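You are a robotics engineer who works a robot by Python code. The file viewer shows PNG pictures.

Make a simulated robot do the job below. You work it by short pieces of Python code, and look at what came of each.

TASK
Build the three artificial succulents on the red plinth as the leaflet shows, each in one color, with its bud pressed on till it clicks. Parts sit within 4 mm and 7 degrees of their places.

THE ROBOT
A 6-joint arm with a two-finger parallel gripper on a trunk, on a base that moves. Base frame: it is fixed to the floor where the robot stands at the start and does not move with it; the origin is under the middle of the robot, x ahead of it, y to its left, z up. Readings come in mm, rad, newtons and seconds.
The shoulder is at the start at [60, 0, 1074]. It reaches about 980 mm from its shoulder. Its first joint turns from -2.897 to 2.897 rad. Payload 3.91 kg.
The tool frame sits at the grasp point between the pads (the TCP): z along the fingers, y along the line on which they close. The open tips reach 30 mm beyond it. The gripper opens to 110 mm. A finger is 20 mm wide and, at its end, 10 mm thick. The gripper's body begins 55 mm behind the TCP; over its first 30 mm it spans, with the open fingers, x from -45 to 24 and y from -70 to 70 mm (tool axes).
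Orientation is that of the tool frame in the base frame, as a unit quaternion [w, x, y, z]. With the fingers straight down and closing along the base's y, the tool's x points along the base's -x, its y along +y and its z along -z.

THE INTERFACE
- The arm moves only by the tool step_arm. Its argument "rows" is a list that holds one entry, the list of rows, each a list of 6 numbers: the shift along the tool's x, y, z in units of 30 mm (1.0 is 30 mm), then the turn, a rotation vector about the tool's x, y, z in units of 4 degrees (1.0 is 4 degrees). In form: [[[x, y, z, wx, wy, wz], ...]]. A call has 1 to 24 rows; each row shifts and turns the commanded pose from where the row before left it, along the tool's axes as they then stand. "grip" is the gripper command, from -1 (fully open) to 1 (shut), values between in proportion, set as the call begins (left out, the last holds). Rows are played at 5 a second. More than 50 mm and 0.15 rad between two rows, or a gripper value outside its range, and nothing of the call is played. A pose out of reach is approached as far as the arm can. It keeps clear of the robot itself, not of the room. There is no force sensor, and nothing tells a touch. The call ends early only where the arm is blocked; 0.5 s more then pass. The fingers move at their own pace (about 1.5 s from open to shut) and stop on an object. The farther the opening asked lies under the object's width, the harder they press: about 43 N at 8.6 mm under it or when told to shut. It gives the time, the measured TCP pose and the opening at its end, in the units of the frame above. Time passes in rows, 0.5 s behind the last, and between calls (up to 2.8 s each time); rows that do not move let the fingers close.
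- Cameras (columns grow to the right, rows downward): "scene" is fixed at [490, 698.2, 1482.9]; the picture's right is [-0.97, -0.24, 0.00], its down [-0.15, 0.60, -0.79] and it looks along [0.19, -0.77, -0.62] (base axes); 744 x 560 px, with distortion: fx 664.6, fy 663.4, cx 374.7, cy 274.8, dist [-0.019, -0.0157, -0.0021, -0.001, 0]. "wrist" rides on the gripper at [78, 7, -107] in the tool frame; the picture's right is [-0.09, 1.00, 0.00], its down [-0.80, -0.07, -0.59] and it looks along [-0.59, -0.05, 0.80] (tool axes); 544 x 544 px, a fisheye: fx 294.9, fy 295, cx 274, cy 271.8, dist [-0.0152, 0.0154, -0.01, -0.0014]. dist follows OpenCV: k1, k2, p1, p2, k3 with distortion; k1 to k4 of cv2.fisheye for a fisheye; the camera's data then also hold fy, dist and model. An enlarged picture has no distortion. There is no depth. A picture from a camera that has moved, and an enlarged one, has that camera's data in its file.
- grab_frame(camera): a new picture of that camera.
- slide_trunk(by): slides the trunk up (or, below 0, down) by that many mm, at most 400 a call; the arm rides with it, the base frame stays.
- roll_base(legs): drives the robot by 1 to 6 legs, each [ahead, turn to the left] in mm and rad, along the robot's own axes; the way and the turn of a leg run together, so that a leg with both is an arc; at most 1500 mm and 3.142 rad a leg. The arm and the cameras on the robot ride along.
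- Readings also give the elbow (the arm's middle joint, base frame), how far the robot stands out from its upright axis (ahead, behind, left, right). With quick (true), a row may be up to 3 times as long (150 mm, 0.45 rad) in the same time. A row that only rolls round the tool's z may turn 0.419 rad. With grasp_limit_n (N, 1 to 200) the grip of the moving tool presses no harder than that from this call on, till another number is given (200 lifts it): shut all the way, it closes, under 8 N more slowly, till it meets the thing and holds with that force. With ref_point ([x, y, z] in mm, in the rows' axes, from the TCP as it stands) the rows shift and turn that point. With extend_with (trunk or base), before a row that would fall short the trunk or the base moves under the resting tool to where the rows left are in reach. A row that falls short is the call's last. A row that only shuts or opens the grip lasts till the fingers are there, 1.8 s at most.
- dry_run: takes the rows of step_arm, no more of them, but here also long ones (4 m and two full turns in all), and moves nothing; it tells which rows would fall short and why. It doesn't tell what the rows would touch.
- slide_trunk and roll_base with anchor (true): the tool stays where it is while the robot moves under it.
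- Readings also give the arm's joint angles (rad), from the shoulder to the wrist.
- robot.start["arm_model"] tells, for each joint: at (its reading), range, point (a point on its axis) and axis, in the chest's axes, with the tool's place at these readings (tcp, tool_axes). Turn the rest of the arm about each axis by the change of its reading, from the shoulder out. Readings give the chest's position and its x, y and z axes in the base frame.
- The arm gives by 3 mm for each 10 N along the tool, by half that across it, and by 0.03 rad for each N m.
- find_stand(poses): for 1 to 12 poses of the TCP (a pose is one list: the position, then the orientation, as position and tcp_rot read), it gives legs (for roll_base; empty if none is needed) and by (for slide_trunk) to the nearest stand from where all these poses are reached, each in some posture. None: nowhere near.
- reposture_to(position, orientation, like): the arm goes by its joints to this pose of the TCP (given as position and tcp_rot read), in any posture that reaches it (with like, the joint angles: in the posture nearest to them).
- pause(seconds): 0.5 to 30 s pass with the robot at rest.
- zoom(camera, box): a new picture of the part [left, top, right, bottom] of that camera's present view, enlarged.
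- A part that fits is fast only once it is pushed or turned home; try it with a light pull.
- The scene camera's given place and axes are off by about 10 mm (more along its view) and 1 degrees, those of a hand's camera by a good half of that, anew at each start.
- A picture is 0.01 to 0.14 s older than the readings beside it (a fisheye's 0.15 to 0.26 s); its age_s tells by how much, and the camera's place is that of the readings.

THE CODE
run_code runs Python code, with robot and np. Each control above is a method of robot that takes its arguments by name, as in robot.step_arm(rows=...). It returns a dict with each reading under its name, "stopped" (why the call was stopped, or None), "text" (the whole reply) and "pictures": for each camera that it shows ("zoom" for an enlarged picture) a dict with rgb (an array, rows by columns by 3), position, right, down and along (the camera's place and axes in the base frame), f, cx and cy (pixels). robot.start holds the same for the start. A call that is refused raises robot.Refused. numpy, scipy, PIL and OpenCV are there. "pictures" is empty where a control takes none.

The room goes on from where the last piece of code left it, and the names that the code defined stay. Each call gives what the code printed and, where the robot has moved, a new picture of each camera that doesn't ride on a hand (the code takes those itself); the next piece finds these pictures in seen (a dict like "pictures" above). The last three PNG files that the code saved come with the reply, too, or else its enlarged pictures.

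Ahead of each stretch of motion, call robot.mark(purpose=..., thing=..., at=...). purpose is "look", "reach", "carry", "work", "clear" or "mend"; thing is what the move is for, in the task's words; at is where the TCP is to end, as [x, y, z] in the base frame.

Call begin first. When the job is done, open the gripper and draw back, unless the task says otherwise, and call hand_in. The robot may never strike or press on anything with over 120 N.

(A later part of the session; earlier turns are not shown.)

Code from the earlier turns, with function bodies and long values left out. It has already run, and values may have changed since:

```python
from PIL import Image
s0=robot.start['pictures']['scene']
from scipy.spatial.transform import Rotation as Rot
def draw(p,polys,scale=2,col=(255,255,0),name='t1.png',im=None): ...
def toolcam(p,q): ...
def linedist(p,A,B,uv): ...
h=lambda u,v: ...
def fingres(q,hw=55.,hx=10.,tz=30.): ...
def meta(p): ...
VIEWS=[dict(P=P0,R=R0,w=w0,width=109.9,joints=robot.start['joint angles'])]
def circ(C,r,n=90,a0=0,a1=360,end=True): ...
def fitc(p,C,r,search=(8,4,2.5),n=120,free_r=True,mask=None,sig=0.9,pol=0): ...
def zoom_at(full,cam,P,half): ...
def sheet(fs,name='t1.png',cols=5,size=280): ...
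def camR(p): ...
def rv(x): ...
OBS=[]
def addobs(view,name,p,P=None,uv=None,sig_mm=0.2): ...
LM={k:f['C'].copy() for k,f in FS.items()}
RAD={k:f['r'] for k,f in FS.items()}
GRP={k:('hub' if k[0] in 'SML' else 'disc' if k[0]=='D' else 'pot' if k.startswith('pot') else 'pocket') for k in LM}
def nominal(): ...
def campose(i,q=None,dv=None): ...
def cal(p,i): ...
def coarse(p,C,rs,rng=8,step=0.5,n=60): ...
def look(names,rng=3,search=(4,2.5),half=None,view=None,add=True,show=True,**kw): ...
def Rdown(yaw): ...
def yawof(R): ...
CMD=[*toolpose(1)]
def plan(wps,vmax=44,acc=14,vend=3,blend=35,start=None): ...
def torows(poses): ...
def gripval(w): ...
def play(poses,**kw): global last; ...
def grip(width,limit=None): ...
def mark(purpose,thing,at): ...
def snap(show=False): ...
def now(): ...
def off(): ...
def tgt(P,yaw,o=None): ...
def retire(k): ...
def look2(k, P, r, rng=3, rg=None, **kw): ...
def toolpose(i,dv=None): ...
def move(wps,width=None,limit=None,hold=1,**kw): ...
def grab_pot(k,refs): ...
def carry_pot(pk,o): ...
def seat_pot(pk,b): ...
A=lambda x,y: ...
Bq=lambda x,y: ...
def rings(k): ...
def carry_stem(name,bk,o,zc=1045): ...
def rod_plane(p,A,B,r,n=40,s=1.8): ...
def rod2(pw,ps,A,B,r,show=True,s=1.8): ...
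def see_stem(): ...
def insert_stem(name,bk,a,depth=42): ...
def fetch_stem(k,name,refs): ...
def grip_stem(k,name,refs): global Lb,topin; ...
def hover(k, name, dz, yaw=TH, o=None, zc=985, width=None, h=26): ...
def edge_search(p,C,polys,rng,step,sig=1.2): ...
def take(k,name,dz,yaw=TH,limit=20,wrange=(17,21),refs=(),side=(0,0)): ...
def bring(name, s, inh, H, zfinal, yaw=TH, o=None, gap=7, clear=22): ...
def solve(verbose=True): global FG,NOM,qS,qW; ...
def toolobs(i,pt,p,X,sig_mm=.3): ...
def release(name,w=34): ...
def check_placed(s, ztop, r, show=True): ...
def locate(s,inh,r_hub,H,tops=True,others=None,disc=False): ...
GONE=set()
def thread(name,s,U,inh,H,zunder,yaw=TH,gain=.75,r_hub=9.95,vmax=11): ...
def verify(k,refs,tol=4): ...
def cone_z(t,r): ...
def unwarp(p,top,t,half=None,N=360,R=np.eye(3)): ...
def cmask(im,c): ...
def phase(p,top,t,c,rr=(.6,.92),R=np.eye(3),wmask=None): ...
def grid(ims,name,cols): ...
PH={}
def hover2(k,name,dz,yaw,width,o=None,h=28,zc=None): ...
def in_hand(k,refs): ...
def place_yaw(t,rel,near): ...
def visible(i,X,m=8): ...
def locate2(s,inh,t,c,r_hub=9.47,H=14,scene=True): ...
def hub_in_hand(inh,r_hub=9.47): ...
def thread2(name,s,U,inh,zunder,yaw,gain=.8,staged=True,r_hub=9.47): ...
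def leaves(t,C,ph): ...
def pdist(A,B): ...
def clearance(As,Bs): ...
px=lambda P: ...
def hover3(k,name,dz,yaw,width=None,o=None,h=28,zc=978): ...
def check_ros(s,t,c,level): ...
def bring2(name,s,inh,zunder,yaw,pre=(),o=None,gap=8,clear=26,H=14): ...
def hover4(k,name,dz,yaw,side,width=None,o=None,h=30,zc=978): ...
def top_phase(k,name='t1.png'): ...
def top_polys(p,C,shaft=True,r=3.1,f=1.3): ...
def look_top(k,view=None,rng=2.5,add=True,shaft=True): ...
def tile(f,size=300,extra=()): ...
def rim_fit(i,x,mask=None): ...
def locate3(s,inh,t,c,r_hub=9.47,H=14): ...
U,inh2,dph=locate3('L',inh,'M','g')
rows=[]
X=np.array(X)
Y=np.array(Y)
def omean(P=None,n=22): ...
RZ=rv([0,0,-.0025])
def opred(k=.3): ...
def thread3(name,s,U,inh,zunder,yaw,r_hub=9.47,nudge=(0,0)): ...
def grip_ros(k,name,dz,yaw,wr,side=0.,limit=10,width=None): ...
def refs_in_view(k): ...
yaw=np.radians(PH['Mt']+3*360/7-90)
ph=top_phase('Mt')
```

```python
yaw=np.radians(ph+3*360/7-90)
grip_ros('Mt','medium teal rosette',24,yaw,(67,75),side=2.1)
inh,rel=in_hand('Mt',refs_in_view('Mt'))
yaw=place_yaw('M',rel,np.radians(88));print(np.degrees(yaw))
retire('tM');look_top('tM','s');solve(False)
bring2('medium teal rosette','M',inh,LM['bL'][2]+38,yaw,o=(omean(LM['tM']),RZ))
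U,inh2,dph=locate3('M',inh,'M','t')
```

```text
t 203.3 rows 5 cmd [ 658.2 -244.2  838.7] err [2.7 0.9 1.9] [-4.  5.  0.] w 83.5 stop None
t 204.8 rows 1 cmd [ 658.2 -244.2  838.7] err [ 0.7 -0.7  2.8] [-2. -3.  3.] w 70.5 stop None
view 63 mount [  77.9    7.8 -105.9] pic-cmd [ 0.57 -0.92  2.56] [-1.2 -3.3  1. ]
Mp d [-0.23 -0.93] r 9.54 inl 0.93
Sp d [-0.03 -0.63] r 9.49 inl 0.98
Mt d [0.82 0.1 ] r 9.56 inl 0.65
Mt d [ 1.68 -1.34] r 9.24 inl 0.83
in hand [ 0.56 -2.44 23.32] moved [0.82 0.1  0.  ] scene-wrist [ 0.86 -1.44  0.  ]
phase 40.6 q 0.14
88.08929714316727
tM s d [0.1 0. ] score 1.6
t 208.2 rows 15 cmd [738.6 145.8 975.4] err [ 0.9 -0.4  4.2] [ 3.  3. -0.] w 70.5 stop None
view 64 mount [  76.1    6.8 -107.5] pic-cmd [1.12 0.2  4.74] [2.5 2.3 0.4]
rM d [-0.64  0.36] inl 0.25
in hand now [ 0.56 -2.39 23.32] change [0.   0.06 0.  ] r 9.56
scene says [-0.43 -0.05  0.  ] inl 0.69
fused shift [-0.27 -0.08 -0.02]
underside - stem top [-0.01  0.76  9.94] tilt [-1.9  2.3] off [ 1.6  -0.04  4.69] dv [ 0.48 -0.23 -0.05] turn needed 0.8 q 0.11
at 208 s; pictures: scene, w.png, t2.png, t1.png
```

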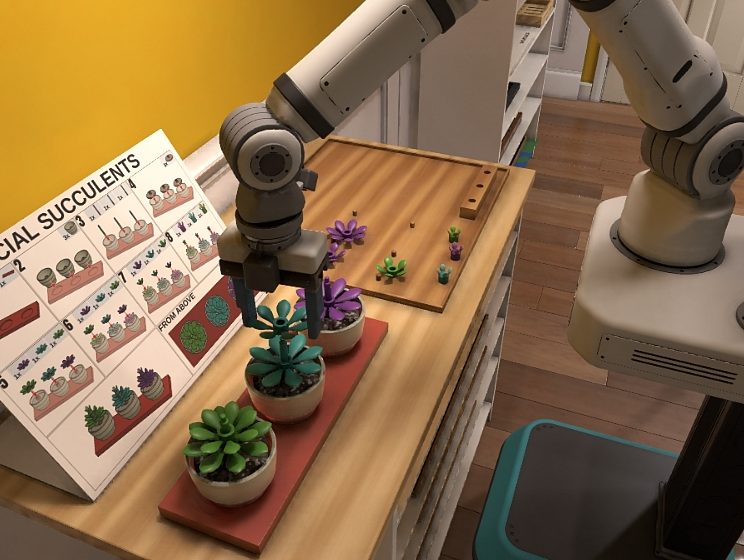

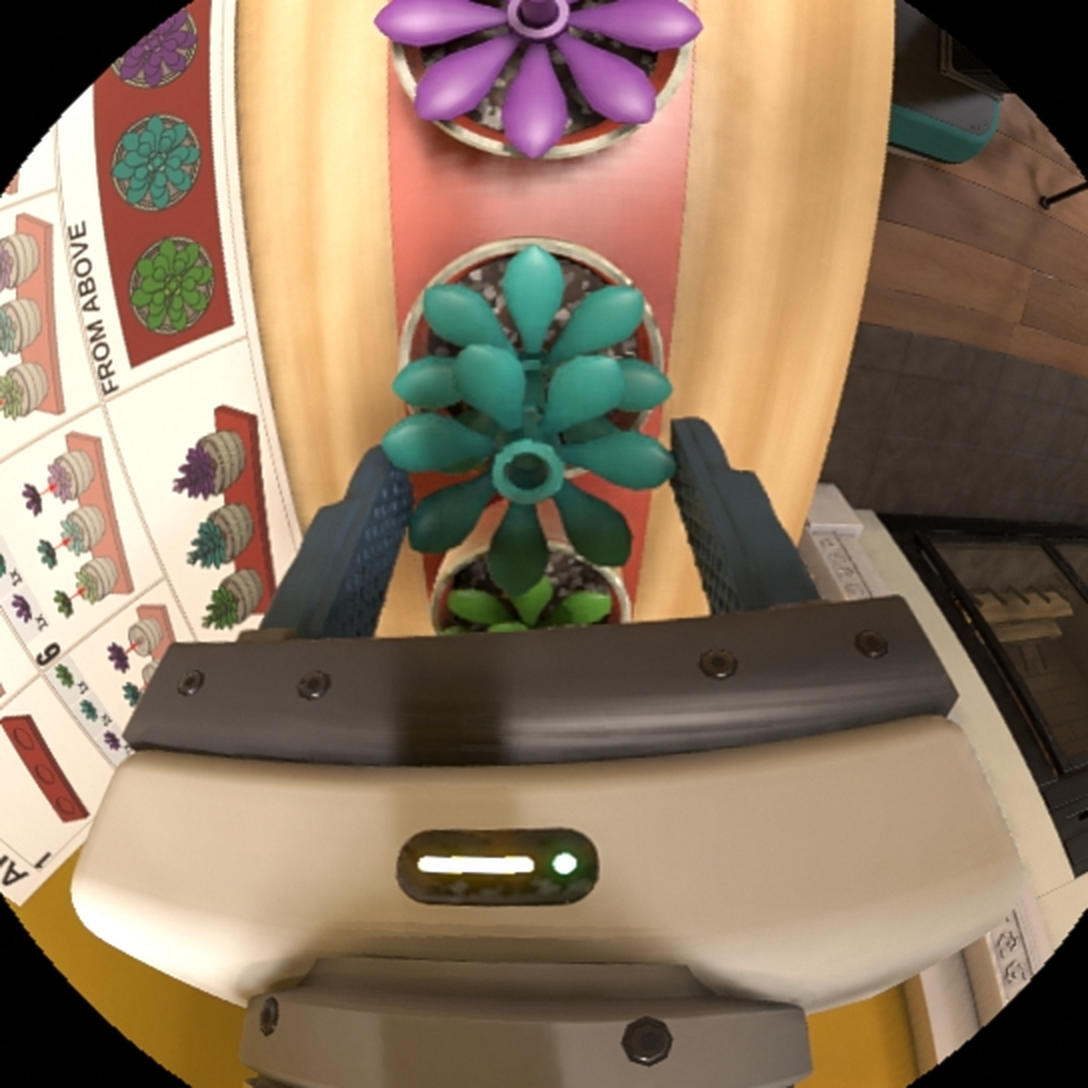

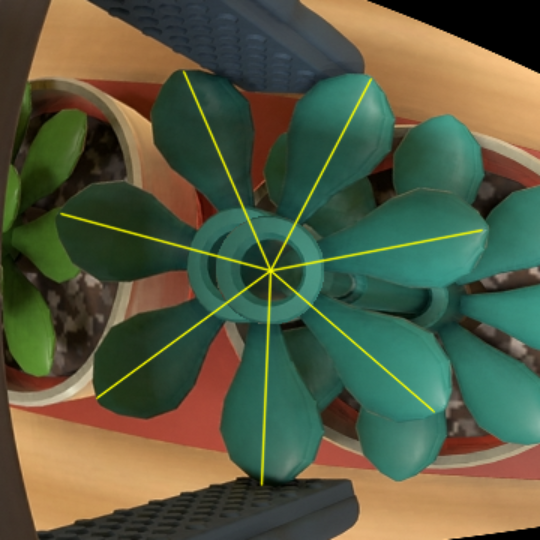

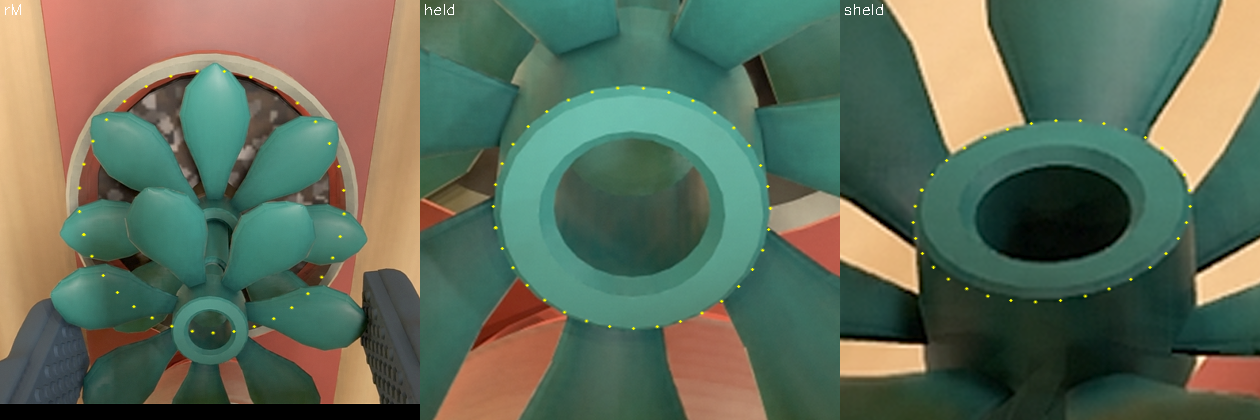

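```python
yaw=yawof(now()[1])+np.radians(0.4)
thread3('medium teal rosette','M',U,inh2,LM['bL'][2]+38-.6,yaw,nudge=(0.2,1.0))
```

```text
t 209.6 rows 5 cmd [738.7 145.6 952.5] err [2.7 1.  2.7] [ 1.  1. -2.] w 70.5 stop None
view 65 mount [  78.4    7.  -106.5] pic-cmd [2.88 0.49 2.72] [ 1.1  0.1 -2.7]
slip at shoulder [ 0.14  0.07 -0.  ] off [2.88 0.49 2.72] predicted [ 1.4  -0.49  4.13]
t 210.9 rows 6 cmd [738.9 146.6 928. ] err [3.  0.2 5.2] [ 1.  1. -2.] w 70.5 stop None
view 66 mount [  75.6    7.4 -105.3] pic-cmd [2.88 1.11 4.66] [ 1.4  1.1 -1.3]
slip [ 0.13  0.08 -0.  ] tool - target [1.48 1.6  0.53] off [2.88 1.11 4.66]
at 211 s; pictures: scene, t1.png
```

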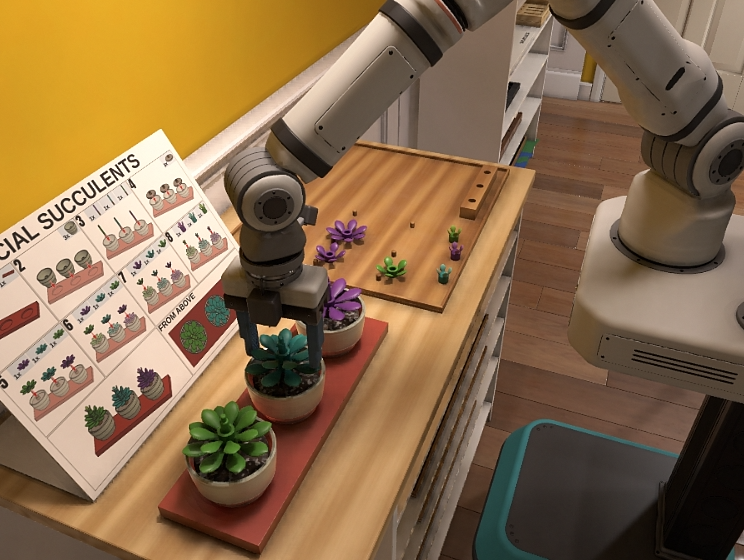

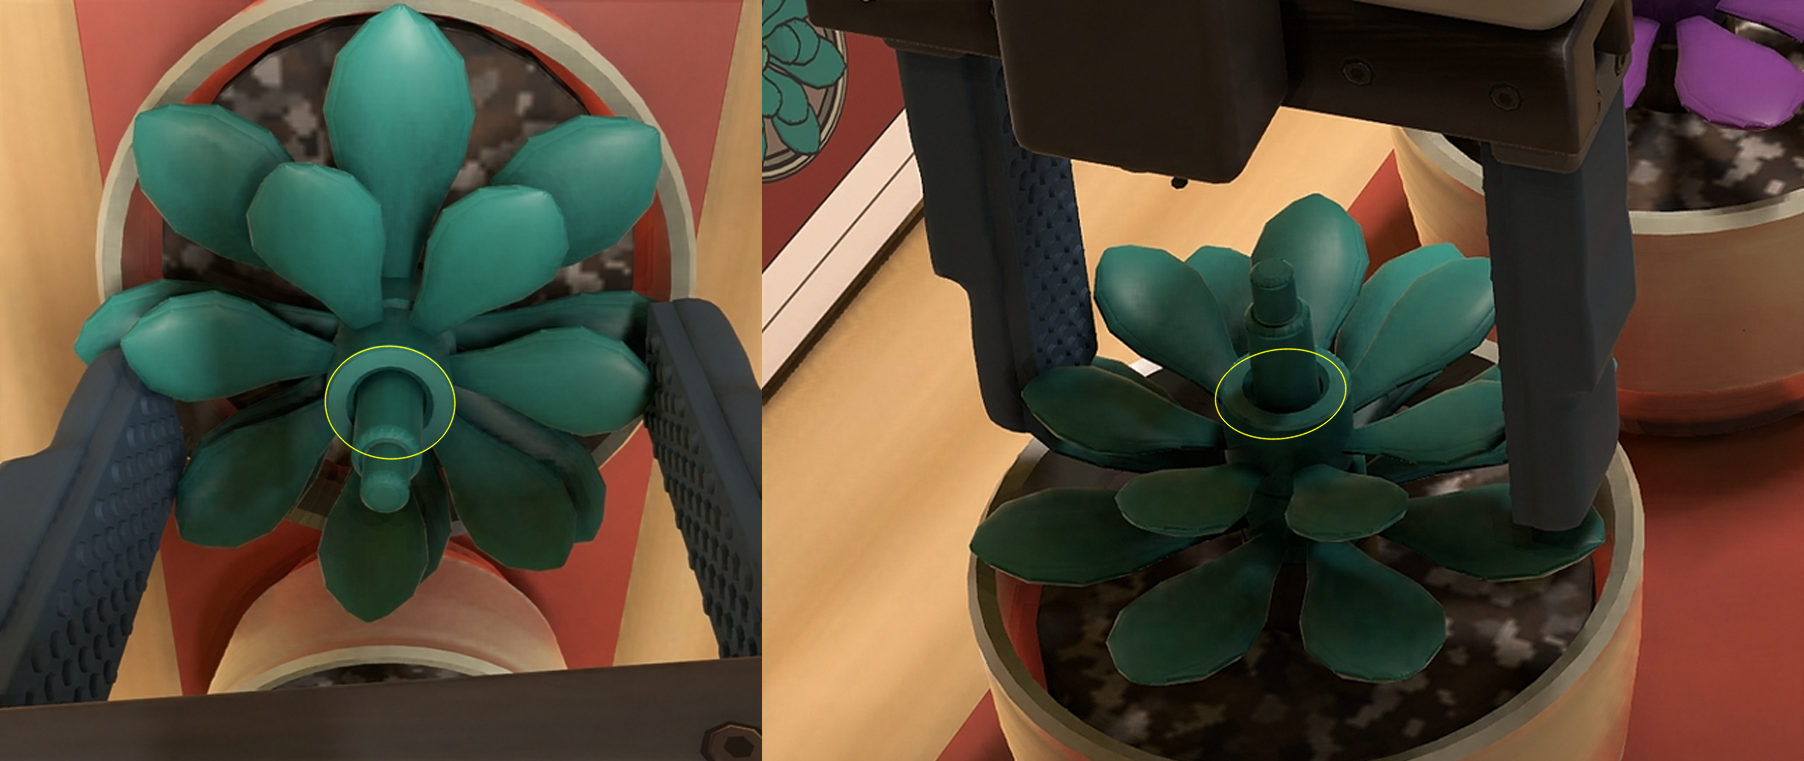

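```python
_lt=look_top
def look_top(k,view=None,rng=3.6,add=True,shaft=True): return _lt(k,view,rng,add,shaft)
release('medium teal rosette',w=84)
F=look(['Mp'],view='s',rng=4,add=False,show=False)
yaw=np.radians(PH['Mp']+3*360/7-90);print(np.degrees(yaw))
hover4('Mp','medium purple rosette',24,yaw,2.1,o=(omean(LM['Mp']),RZ))
verify('Mp',refs_in_view('Mp'));ph=top_phase('Mp')
check_ros('M','M','t',2)
```

```text
t 211.8 rows 1 cmd [738.9 146.6 928. ] err [2.4 0.7 1.4] [ 1.  1. -2.] w 83.6 stop None
Mp d [ 0.25 -0.87] r 9.43 inl 0.95
71.28571428571428
t 215.1 rows 16 cmd [ 771.3 -260.2  869.6] err [ 3.  -1.5  2.1] [ 4.  1. -2.] w 83.6 stop None
view 67 mount [  77.     7.7 -107.5] pic-cmd [ 2.74 -1.17  2.57] [ 4.9  1.9 -1.4]
Mp d [ 0.52 -0.84] r 9.38 inl 0.8
Sg d [ 2.06 -1.9 ] r 9.36 inl 0.98
rel [ 0.18 -1.48 55.89] off [ 1.87 -1.07  4.16]
phase 7.4 0.27
tM s d [1.65 1.6 ] score 1.03
placed M M top z 909.2 expected 909.3 off axis [0.4 0.2] stem lean [0.09 0.09] angle err 1.0 q 0.17
at 215 s; pictures: scene, w.png, t1.png, t3.png
```

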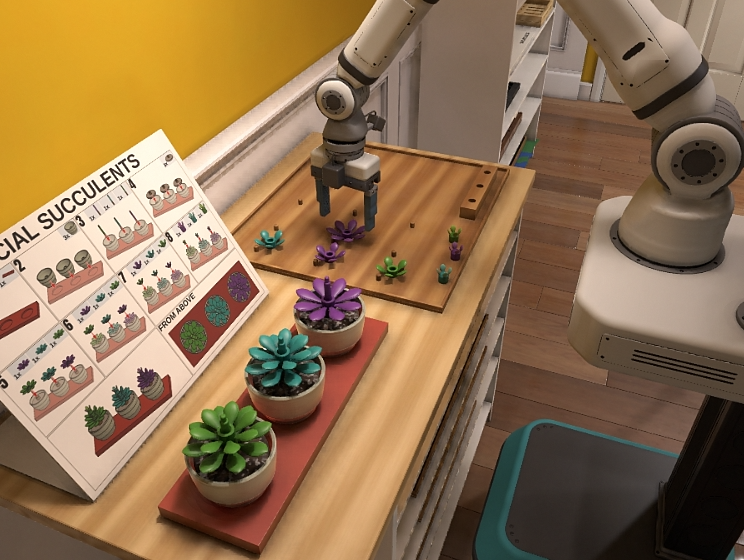

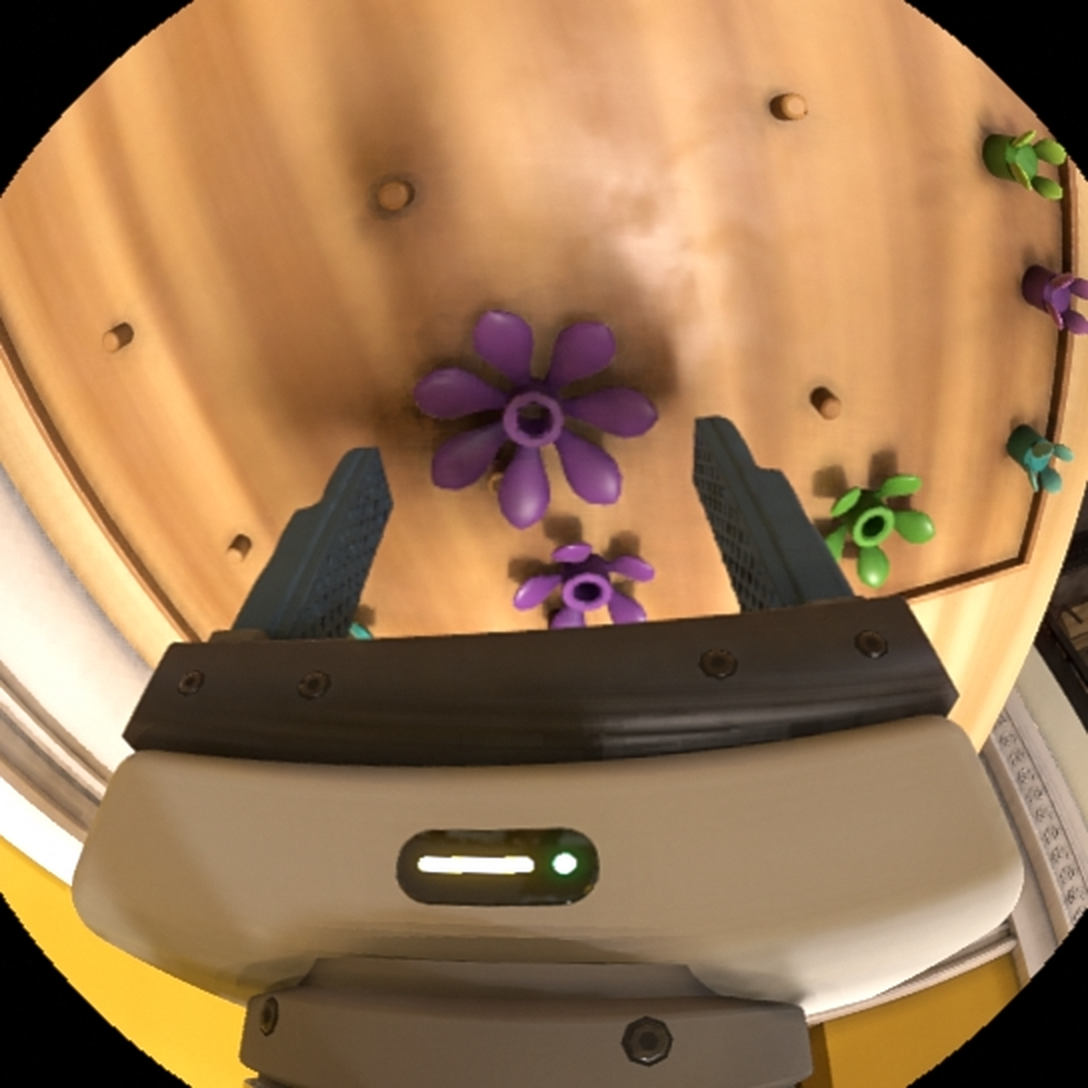

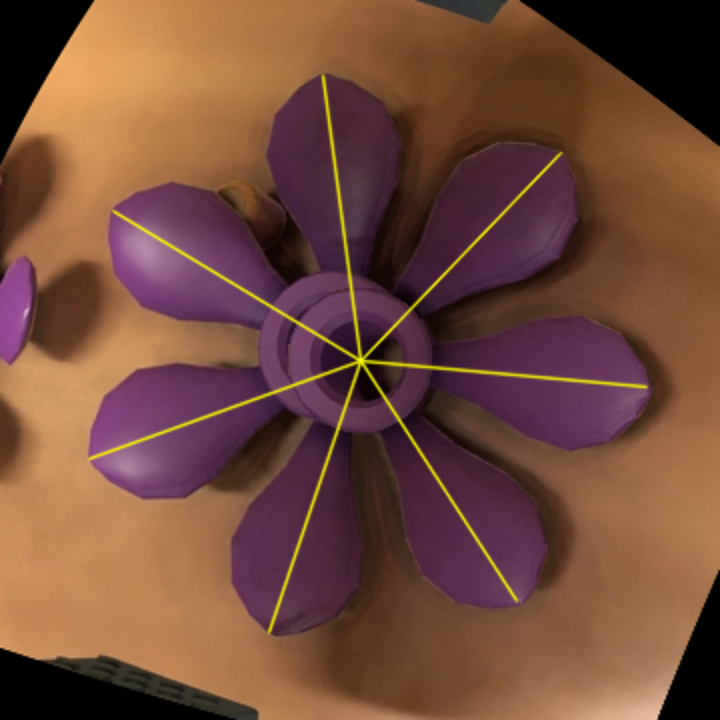

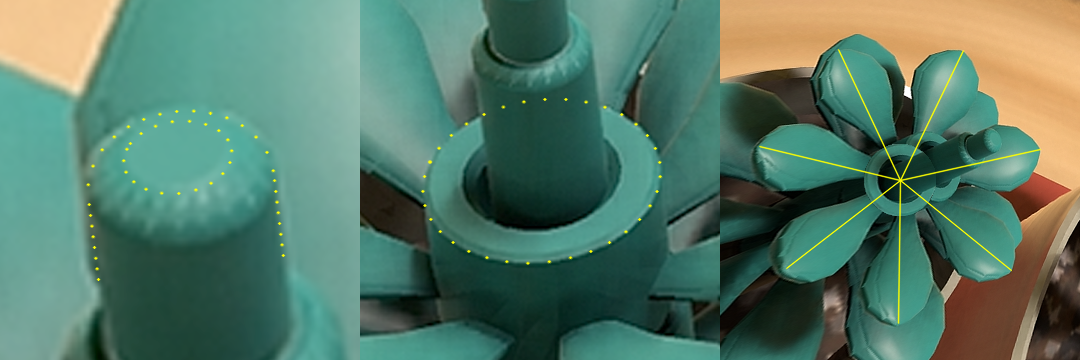

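```python
i=len(VIEWS)-1
for k in ('Sg','Sp','St','Mp'):
    OBS[:]=[o for o in OBS if not(o[1]==k and o[0]!='s' and o[0]>=52)];retire(k)
F=look(['Sg','Sp','St','Mp'],view='s',rng=2,show=False)
F.update({'w'+k:f for k,f in look(['Sg','Sp','Mp'],rng=3,show=False).items()});solve()
P,R=now();print((R.T@(LM['Mp']-P)).round(2))
yaw=np.radians(ph+3*360/7-90)
grip_ros('Mp','medium purple rosette',24,yaw,(67,75),side=2.2)
inh,rel=in_hand('Mp',refs_in_view('Mp'))
yaw=place_yaw('M',rel,np.radians(88));print(np.degrees(yaw))
retire('tR');look_top('tR','s');solve(False)
bring2('medium purple rosette','R',inh,LM['bL'][2]+38,yaw,o=(omean(LM['tR']),RZ))
U,inh2,dph=locate3('R',inh,'M','p')
```

```text
Sg d [ 0.44 -0.61] r 9.45 inl 0.99
Sp d [ 0.44 -0.61] r 9.43 inl 0.94
St d [ 0.46 -0.57] r 9.45 inl 1.0
Mp d [ 0.28 -0.89] r 9.44 inl 0.96
Sg d [ 0.2 -0.1] r 9.46 inl 0.97
Sp d [0.15 0.05] r 9.45 inl 0.97
Mp d [-0.11  0.02] r 9.47 inl 0.82
qW [-1.33  2.77 -1.42] [  1.2 -13.2   5.5] qS [  7.   -1.9 -10.1] [-16.2  -7.5  -8.7] cost 73.6 rms mm 0.11
z {'boss': 857.3, 'disc': 827.9, 'hub': 818.0, 'pocket': 819.6, 'pot': 870.2, 'rim': 877.5, 'stemtop': 932.8}
worst [('s', 'tR_58', 0.58), ('s', 'tR_58', 0.58), ('s', 'boss11', 0.41), (0, 'pM', 0.31), ('s', 'Mp_68', 0.27)] tool []
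[ 0.52 -1.36 55.25]
t 216.4 rows 5 cmd [ 770.8 -260.4  838.6] err [ 2.3 -0.3  1.6] [2. 1. 2.] w 83.6 stop None
t 217.8 rows 1 cmd [ 770.8 -260.4  838.6] err [ 2.5 -0.3  1.9] [2. 1. 2.] w 70.7 stop None
view 68 mount [  78.     6.6 -106.1] pic-cmd [ 2.62 -0.62  1.7 ] [2.4 2.4 0.6]
Mp d [1.04 0.5 ] r 9.57 inl 0.91
Mp d [ 0.58 -0.94] r 9.53 inl 0.93
in hand [-0.11 -2.16 22.33] moved [1.04 0.5  0.  ] scene-wrist [-0.45 -1.45  0.  ]
phase 7.3 q 0.2
88.76384542812026
tR s d [-0.05  0.05] score 1.44
t 220.7 rows 13 cmd [719.9  18.8 974.2] err [1.8 0.2 4.5] [ 3.  3. -1.] w 70.7 stop None
view 69 mount [  78.2    8.4 -104.8] pic-cmd [ 1.25 -0.13  3.7 ] [ 3.7  2.  -0.9]
rR d [0.17 0.12] inl 0.29
in hand now [-0.62 -2.15 22.33] change [-0.5   0.01  0.  ] r 9.28
scene says [ 0.09 -1.37  0.  ] inl 0.73
fused shift [-0.15 -0.48  0.59]
underside - stem top [-0.76  0.38  9.35] tilt [-2.1  3.6] off [ 1.13 -0.2   3.68] dv [-0.13 -0.07 -0.03] turn needed 1.4 q 0.17
at 221 s; pictures: scene, w.png, t2.png, t1.png
```

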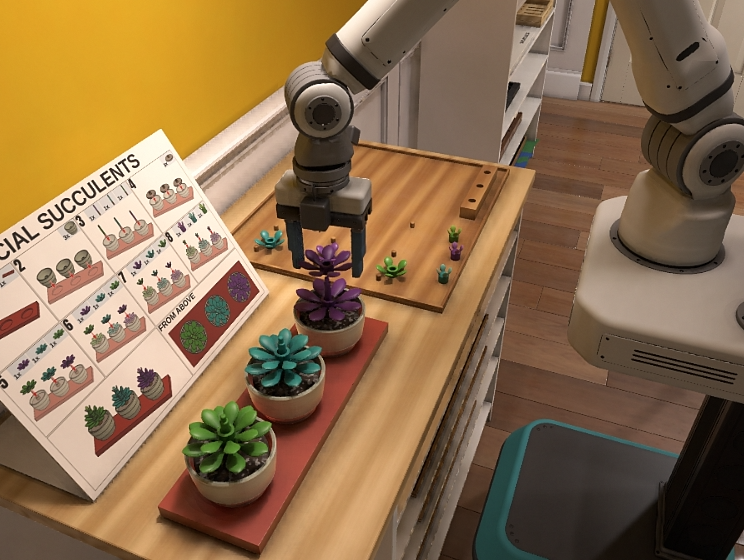

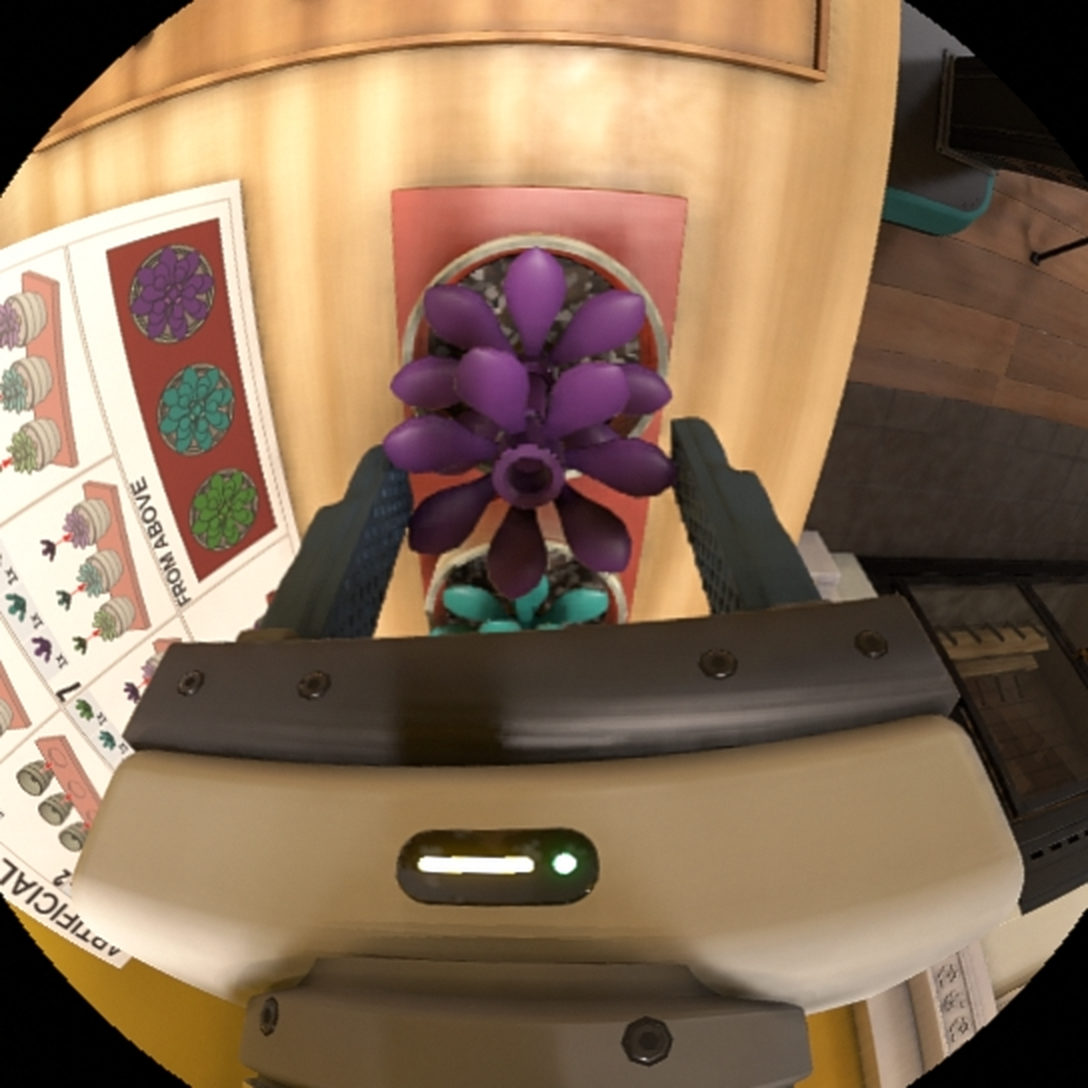

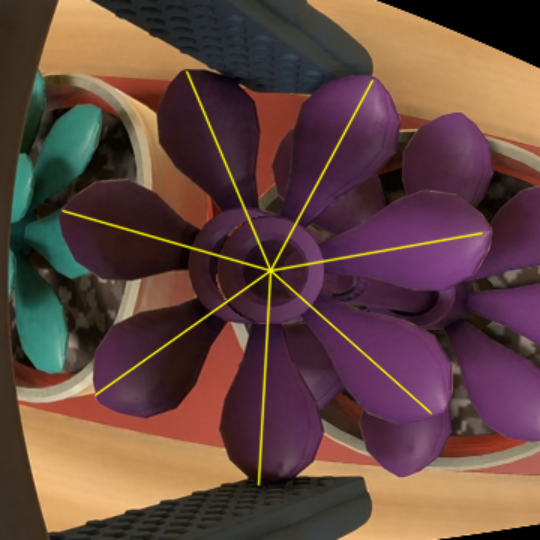

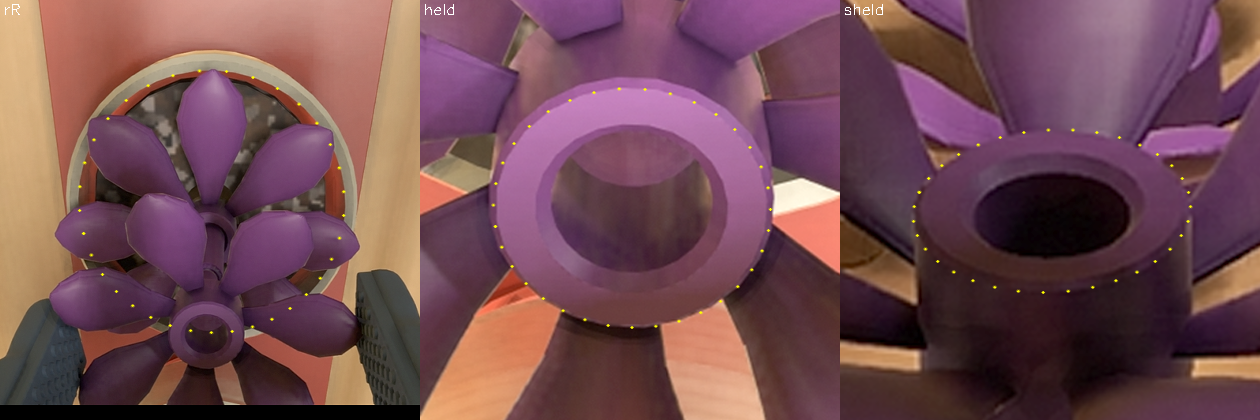

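```python
import itertools;_cnt=itertools.count(1000)
def retire(k):
    n=k+'_%d'%next(_cnt);LM[n]=LM[k].copy();GRP[n]=GRP.get(k,k);RAD[n]=RAD[k]
    OBS[:]=[(o[0],n if o[1]==k else o[1],o[2],o[3]) for o in OBS]
seen_={};OBS[:]=[o for o in OBS if not(o[1]=='tR_58')]
# landmarks with a single observation carry nothing once retired
from collections import Counter
def prune():
    c=Counter(o[1] for o in OBS);OBS[:]=[o for o in OBS if c[o[1]]>1 or '_' not in o[1]]
prune()
yaw=yawof(now()[1])+np.radians(0.5)
thread3('medium purple rosette','R',U+[0,-.25,0],inh,LM['bL'][2]+38-.6,yaw,nudge=(-.5,0.2))
```

```text
t 222.1 rows 5 cmd [720.2  18.9 951.4] err [ 1.6 -0.1  3.1] [4. 1. 0.] w 70.7 stop None
view 70 mount [  77.5    7.6 -106.9] pic-cmd [ 1.5  -0.16  3.37] [ 4.4  0.6 -1.3]
slip at shoulder [ 0.08  0.08 -0.  ] off [ 1.5  -0.16  3.37] predicted [ 1.45 -0.33  3.65]
t 223.4 rows 6 cmd [719.7  19.1 926.9] err [ 1.3 -1.6  2.9] [ 3.  3. -3.] w 70.3 stop None
view 71 mount [  76.     7.3 -107.1] pic-cmd [ 1.28 -0.89  3.28] [ 3.1  1.5 -2.1]
slip [-0.39  0.02  0.  ] tool - target [-0.17 -0.55 -0.37] off [ 1.28 -0.89  3.28]
at 223 s; pictures: scene, t1.png
```

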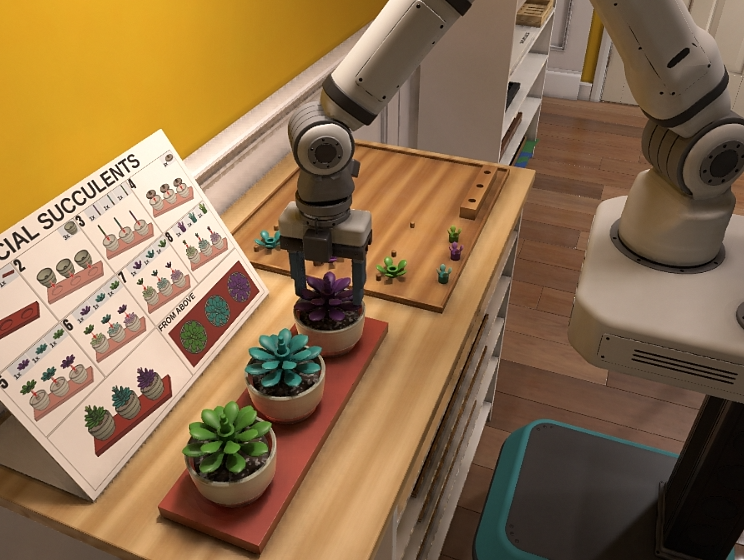

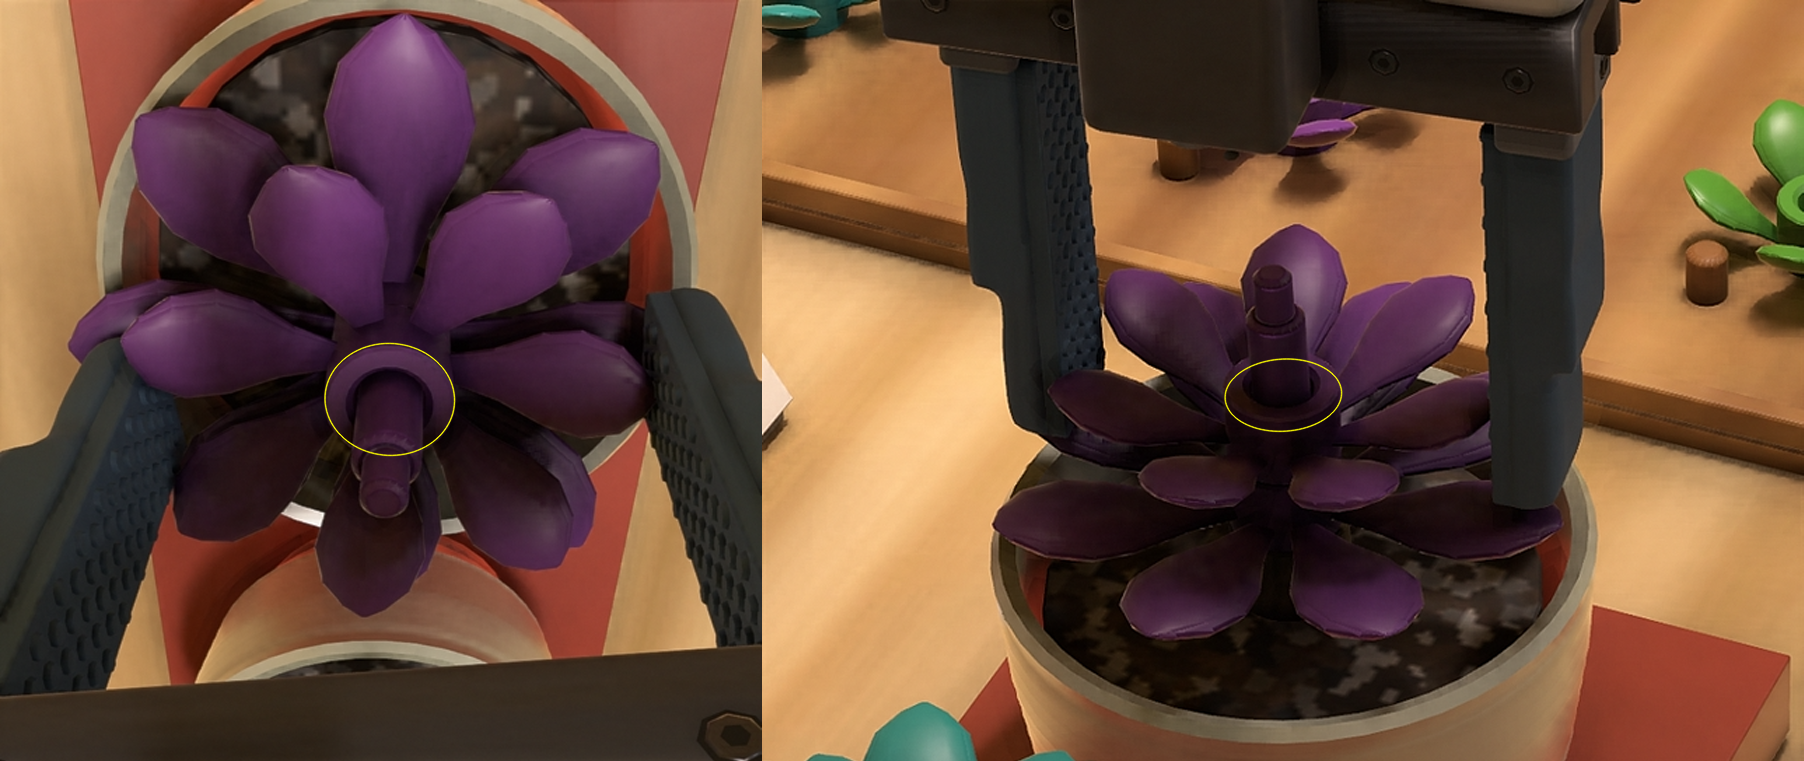

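```python
release('medium purple rosette',w=84)
yaw=np.radians(PH['Sg']+144-90);print(np.degrees(yaw))
def hover5(k,name,dz,yaw,side,width=None,h=28,zc=978):
    G=LM[k]+[0,0,dz]+Rdown(yaw)@[0,side,0];o=(omean(LM[k]),RZ);mark('reach',name,G)
    y0=yawof(CMD[1]);P=CMD[0].copy();ym=min(-45,P[1]-70);fr=(P[1]-ym)/(P[1]-G[1])
    move([([P[0],P[1],zc],y0,14),([P[0]+(G[0]-P[0])*fr*.8,ym,zc],y0+(yaw-y0)*fr,35),tgt(G+[0,0,h+38],yaw,o)+(30,),tgt(G+[0,0,h],yaw,o)],width=width)
    snap(True)
hover5('Sg','small green rosette',27.5,yaw,2.0)
verify('Sg',refs_in_view('Sg'));ph=top_phase('Sg')
check_ros('R','M','p',2)
```

```text
t 224.2 rows 1 cmd [719.7  19.1 926.9] err [ 0.8 -2.   1.3] [ 3.  3. -3.] w 83.5 stop None
67.5
t 226.8 rows 12 cmd [ 669.3 -171.4  870.7] err [ 2.4 -0.6  3.1] [ 1. -2.  0.] w 83.5 stop None
view 72 mount [  77.1    7.7 -106. ] pic-cmd [ 2.16 -0.27  2.93] [ 1.7 -0.6  0.9]
Sg d [-0.7   0.54] r 9.48 inl 0.93
St d [0.87 0.4 ] r 9.51 inl 0.98
Sp d [0.21 0.5 ] r 9.49 inl 0.98
rel [ 0.67 -0.62 55.01] off [ 2.7  -0.43  2.38]
phase 13.5 0.31
tR s d [-1.25  3.65] score 1.12
placed R M top z 911.6 expected 909.3 off axis [ 1.2 -2.6] stem lean [-0.22  4.21] angle err 0.7 q 0.13
at 227 s; pictures: scene, w.png, t1.png, t3.png
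```

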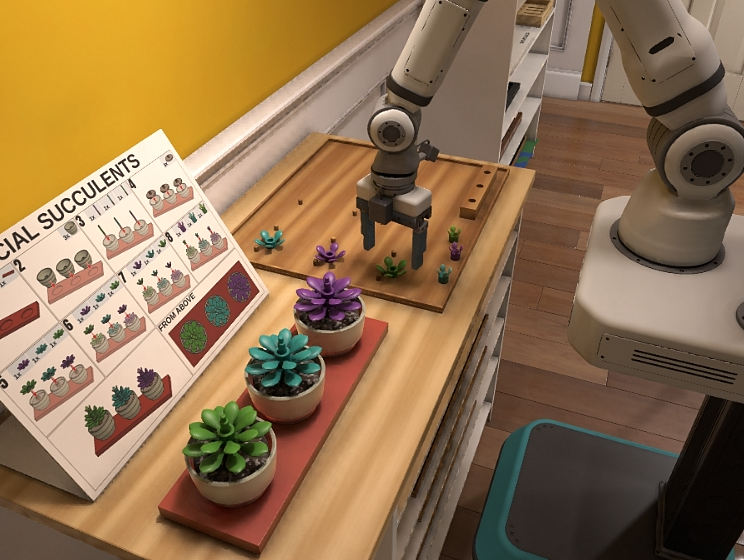

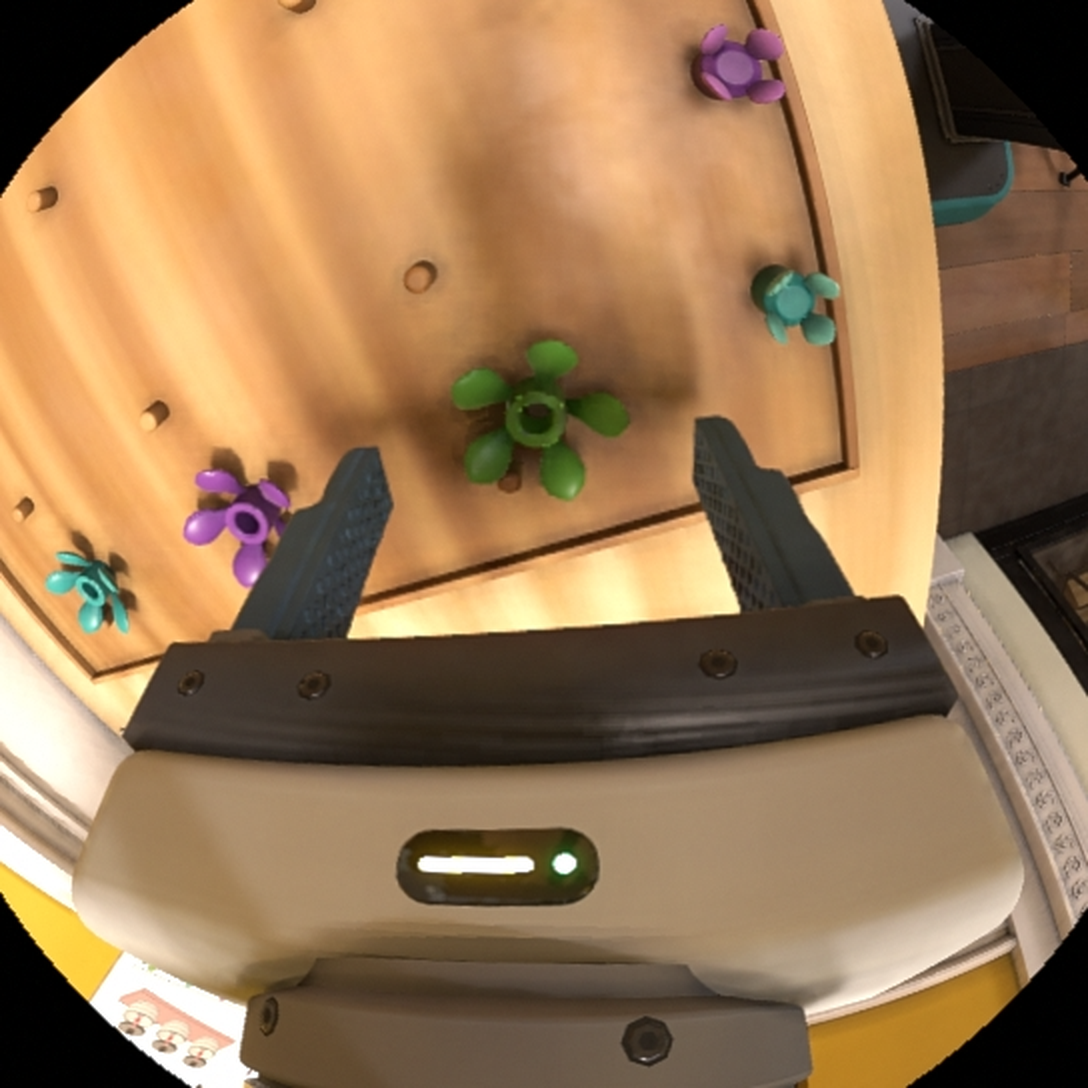

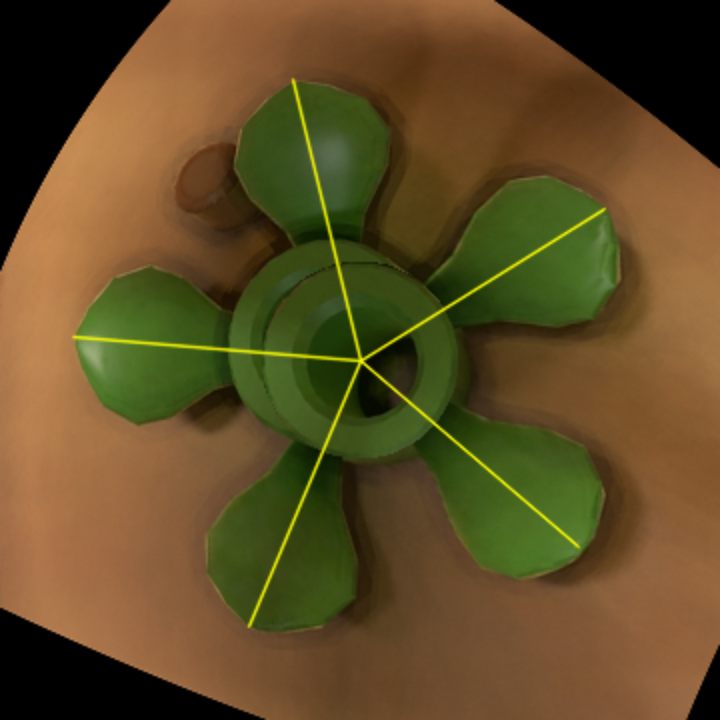

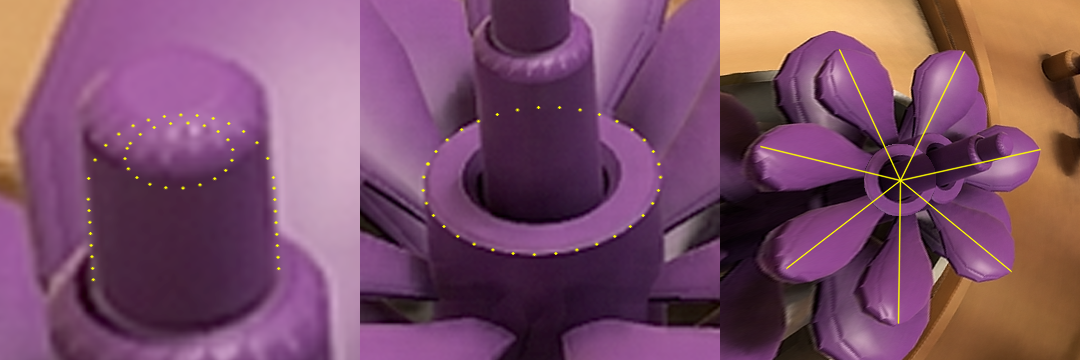

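```python
def top_polys(p,C,shaft=True,r=3.1,f=1.45):
    d=C-p['position'];az=np.arctan2(d[1],d[0]);n=np.array([-d[1],d[0],0]);n/=np.linalg.norm(n);el=np.arcsin(-d[2]/np.linalg.norm(d))
    ln=lambda r,z0,z1:[(sg*r*n+np.linspace(z0,z1,15)[:,None]*np.array([0,0,1.]),.7) for sg in(1,-1)]
    ph=np.radians(np.linspace(-88,88,30));ps=np.arctan(np.cos(ph)/np.tan(el));rr=r-f+f*np.cos(ps)
    sil=np.c_[rr*np.cos(az+ph),rr*np.sin(az+ph),-f+f*np.sin(ps)];a=np.degrees(az)
    P=[(sil,1.2),(circ([0,0,-f],r,26,a+100,a+260),1),(circ([0,0,-8.1],r+.15,26,a+95,a+265),1)]+ln(r,-1.6,-6)
    if shaft:P+=ln(4.55,-10.5,-15)+[(circ([0,0,-9.6],4.55,26,a+100,a+260),.7)]
    return P
OBS[:]=[o for o in OBS if o[1] not in('tL','tM','tR','hR')]
LM['tR'][:2]=LM['rR'][:2]
F={s:look_top('t'+s,'s') for s in 'LMR'};solve(False);sheet(F,name='t2.png',size=400)
print([(LM['t'+s]-LM['p'+s])[:2].round(1) for s in 'LMR'])
check_ros('R','M','p',2)
```

```text
tL s d [ 0.25 -0.15] score 1.53
tM s d [ 0.1 -0.3] score 1.55
tR s d [1.05 0.4 ] score 1.71
[array([0.6, 1.2]), array([ 1.8, -0.7]), array([ 0.7, -0.5])]
tR s d [-0.05  0.  ] score 1.7
placed R M top z 909.4 expected 909.3 off axis [0.3 0. ] stem lean [1.  0.4] angle err 0.7 q 0.13
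at 227 s; pictures: t2.png, t3.png
```

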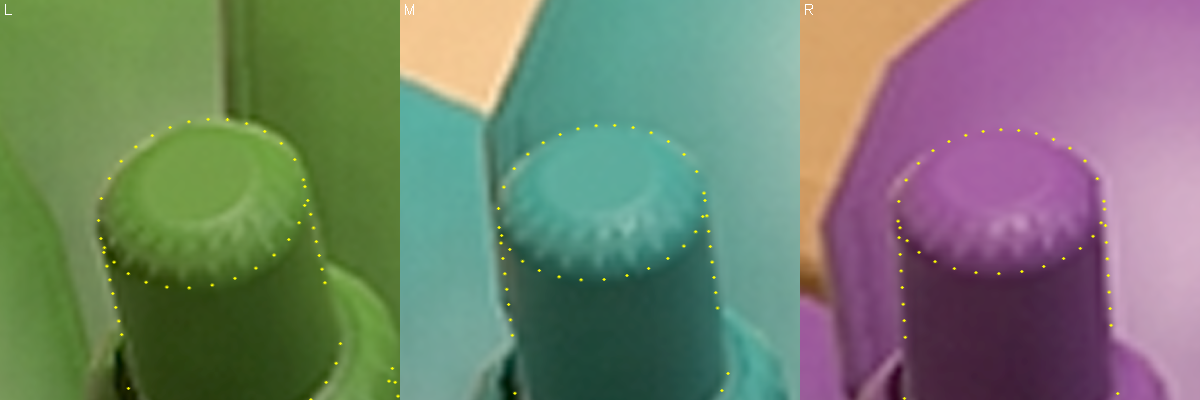

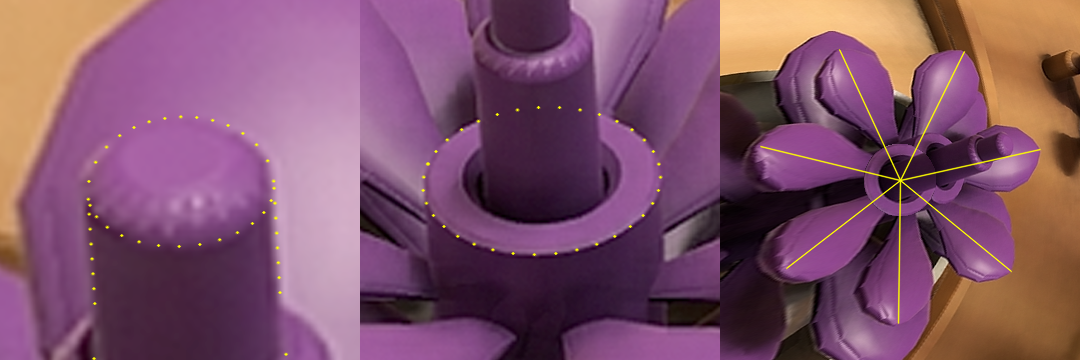

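```python
i=len(VIEWS)-1;BUDP=[]
for k in ('Bt','Bp'):
    BUDP.append((k,i,zoom_at(cal(VIEWS[i]['w'],i),'wrist',LM[k]+[0,0,3],18)))
Image.fromarray(np.hstack([b[2]['rgb'] for b in BUDP])).resize((1632,816)).save('t2.png')
yaw=np.radians(13.5+144-90)
grip_ros('Sg','small green rosette',27.5,yaw,(47,55),side=2.0,width=66)
inh,rel=in_hand('Sg',refs_in_view('Sg'))
```

```text
t 228.2 rows 5 cmd [ 668.6 -171.3  842.7] err [ 1.  -0.8  2. ] [ 3. -1.  0.] w 65.5 stop None
t 229.6 rows 1 cmd [ 668.6 -171.3  842.7] err [ 1.2 -0.8  2.4] [0. 0. 0.] w 50.5 stop None
view 73 mount [  75.2    6.3 -108.1] pic-cmd [2.04 0.14 3.28] [0.8 0.4 1.4]
Sp d [1.79 1.74] r 9.62 inl 0.93
Sg d [-0.09 -0.21] r 9.52 inl 0.95
Sg d [ 1.22 -1.48] r 9.48 inl 0.93
in hand [-0.3  -2.13 26.94] moved [-0.09 -0.21  0.  ] scene-wrist [ 1.31 -1.27  0.  ]
phase 13.4 q 0.31
at 230 s; pictures: scene, t2.png, w.png, t1.png
```

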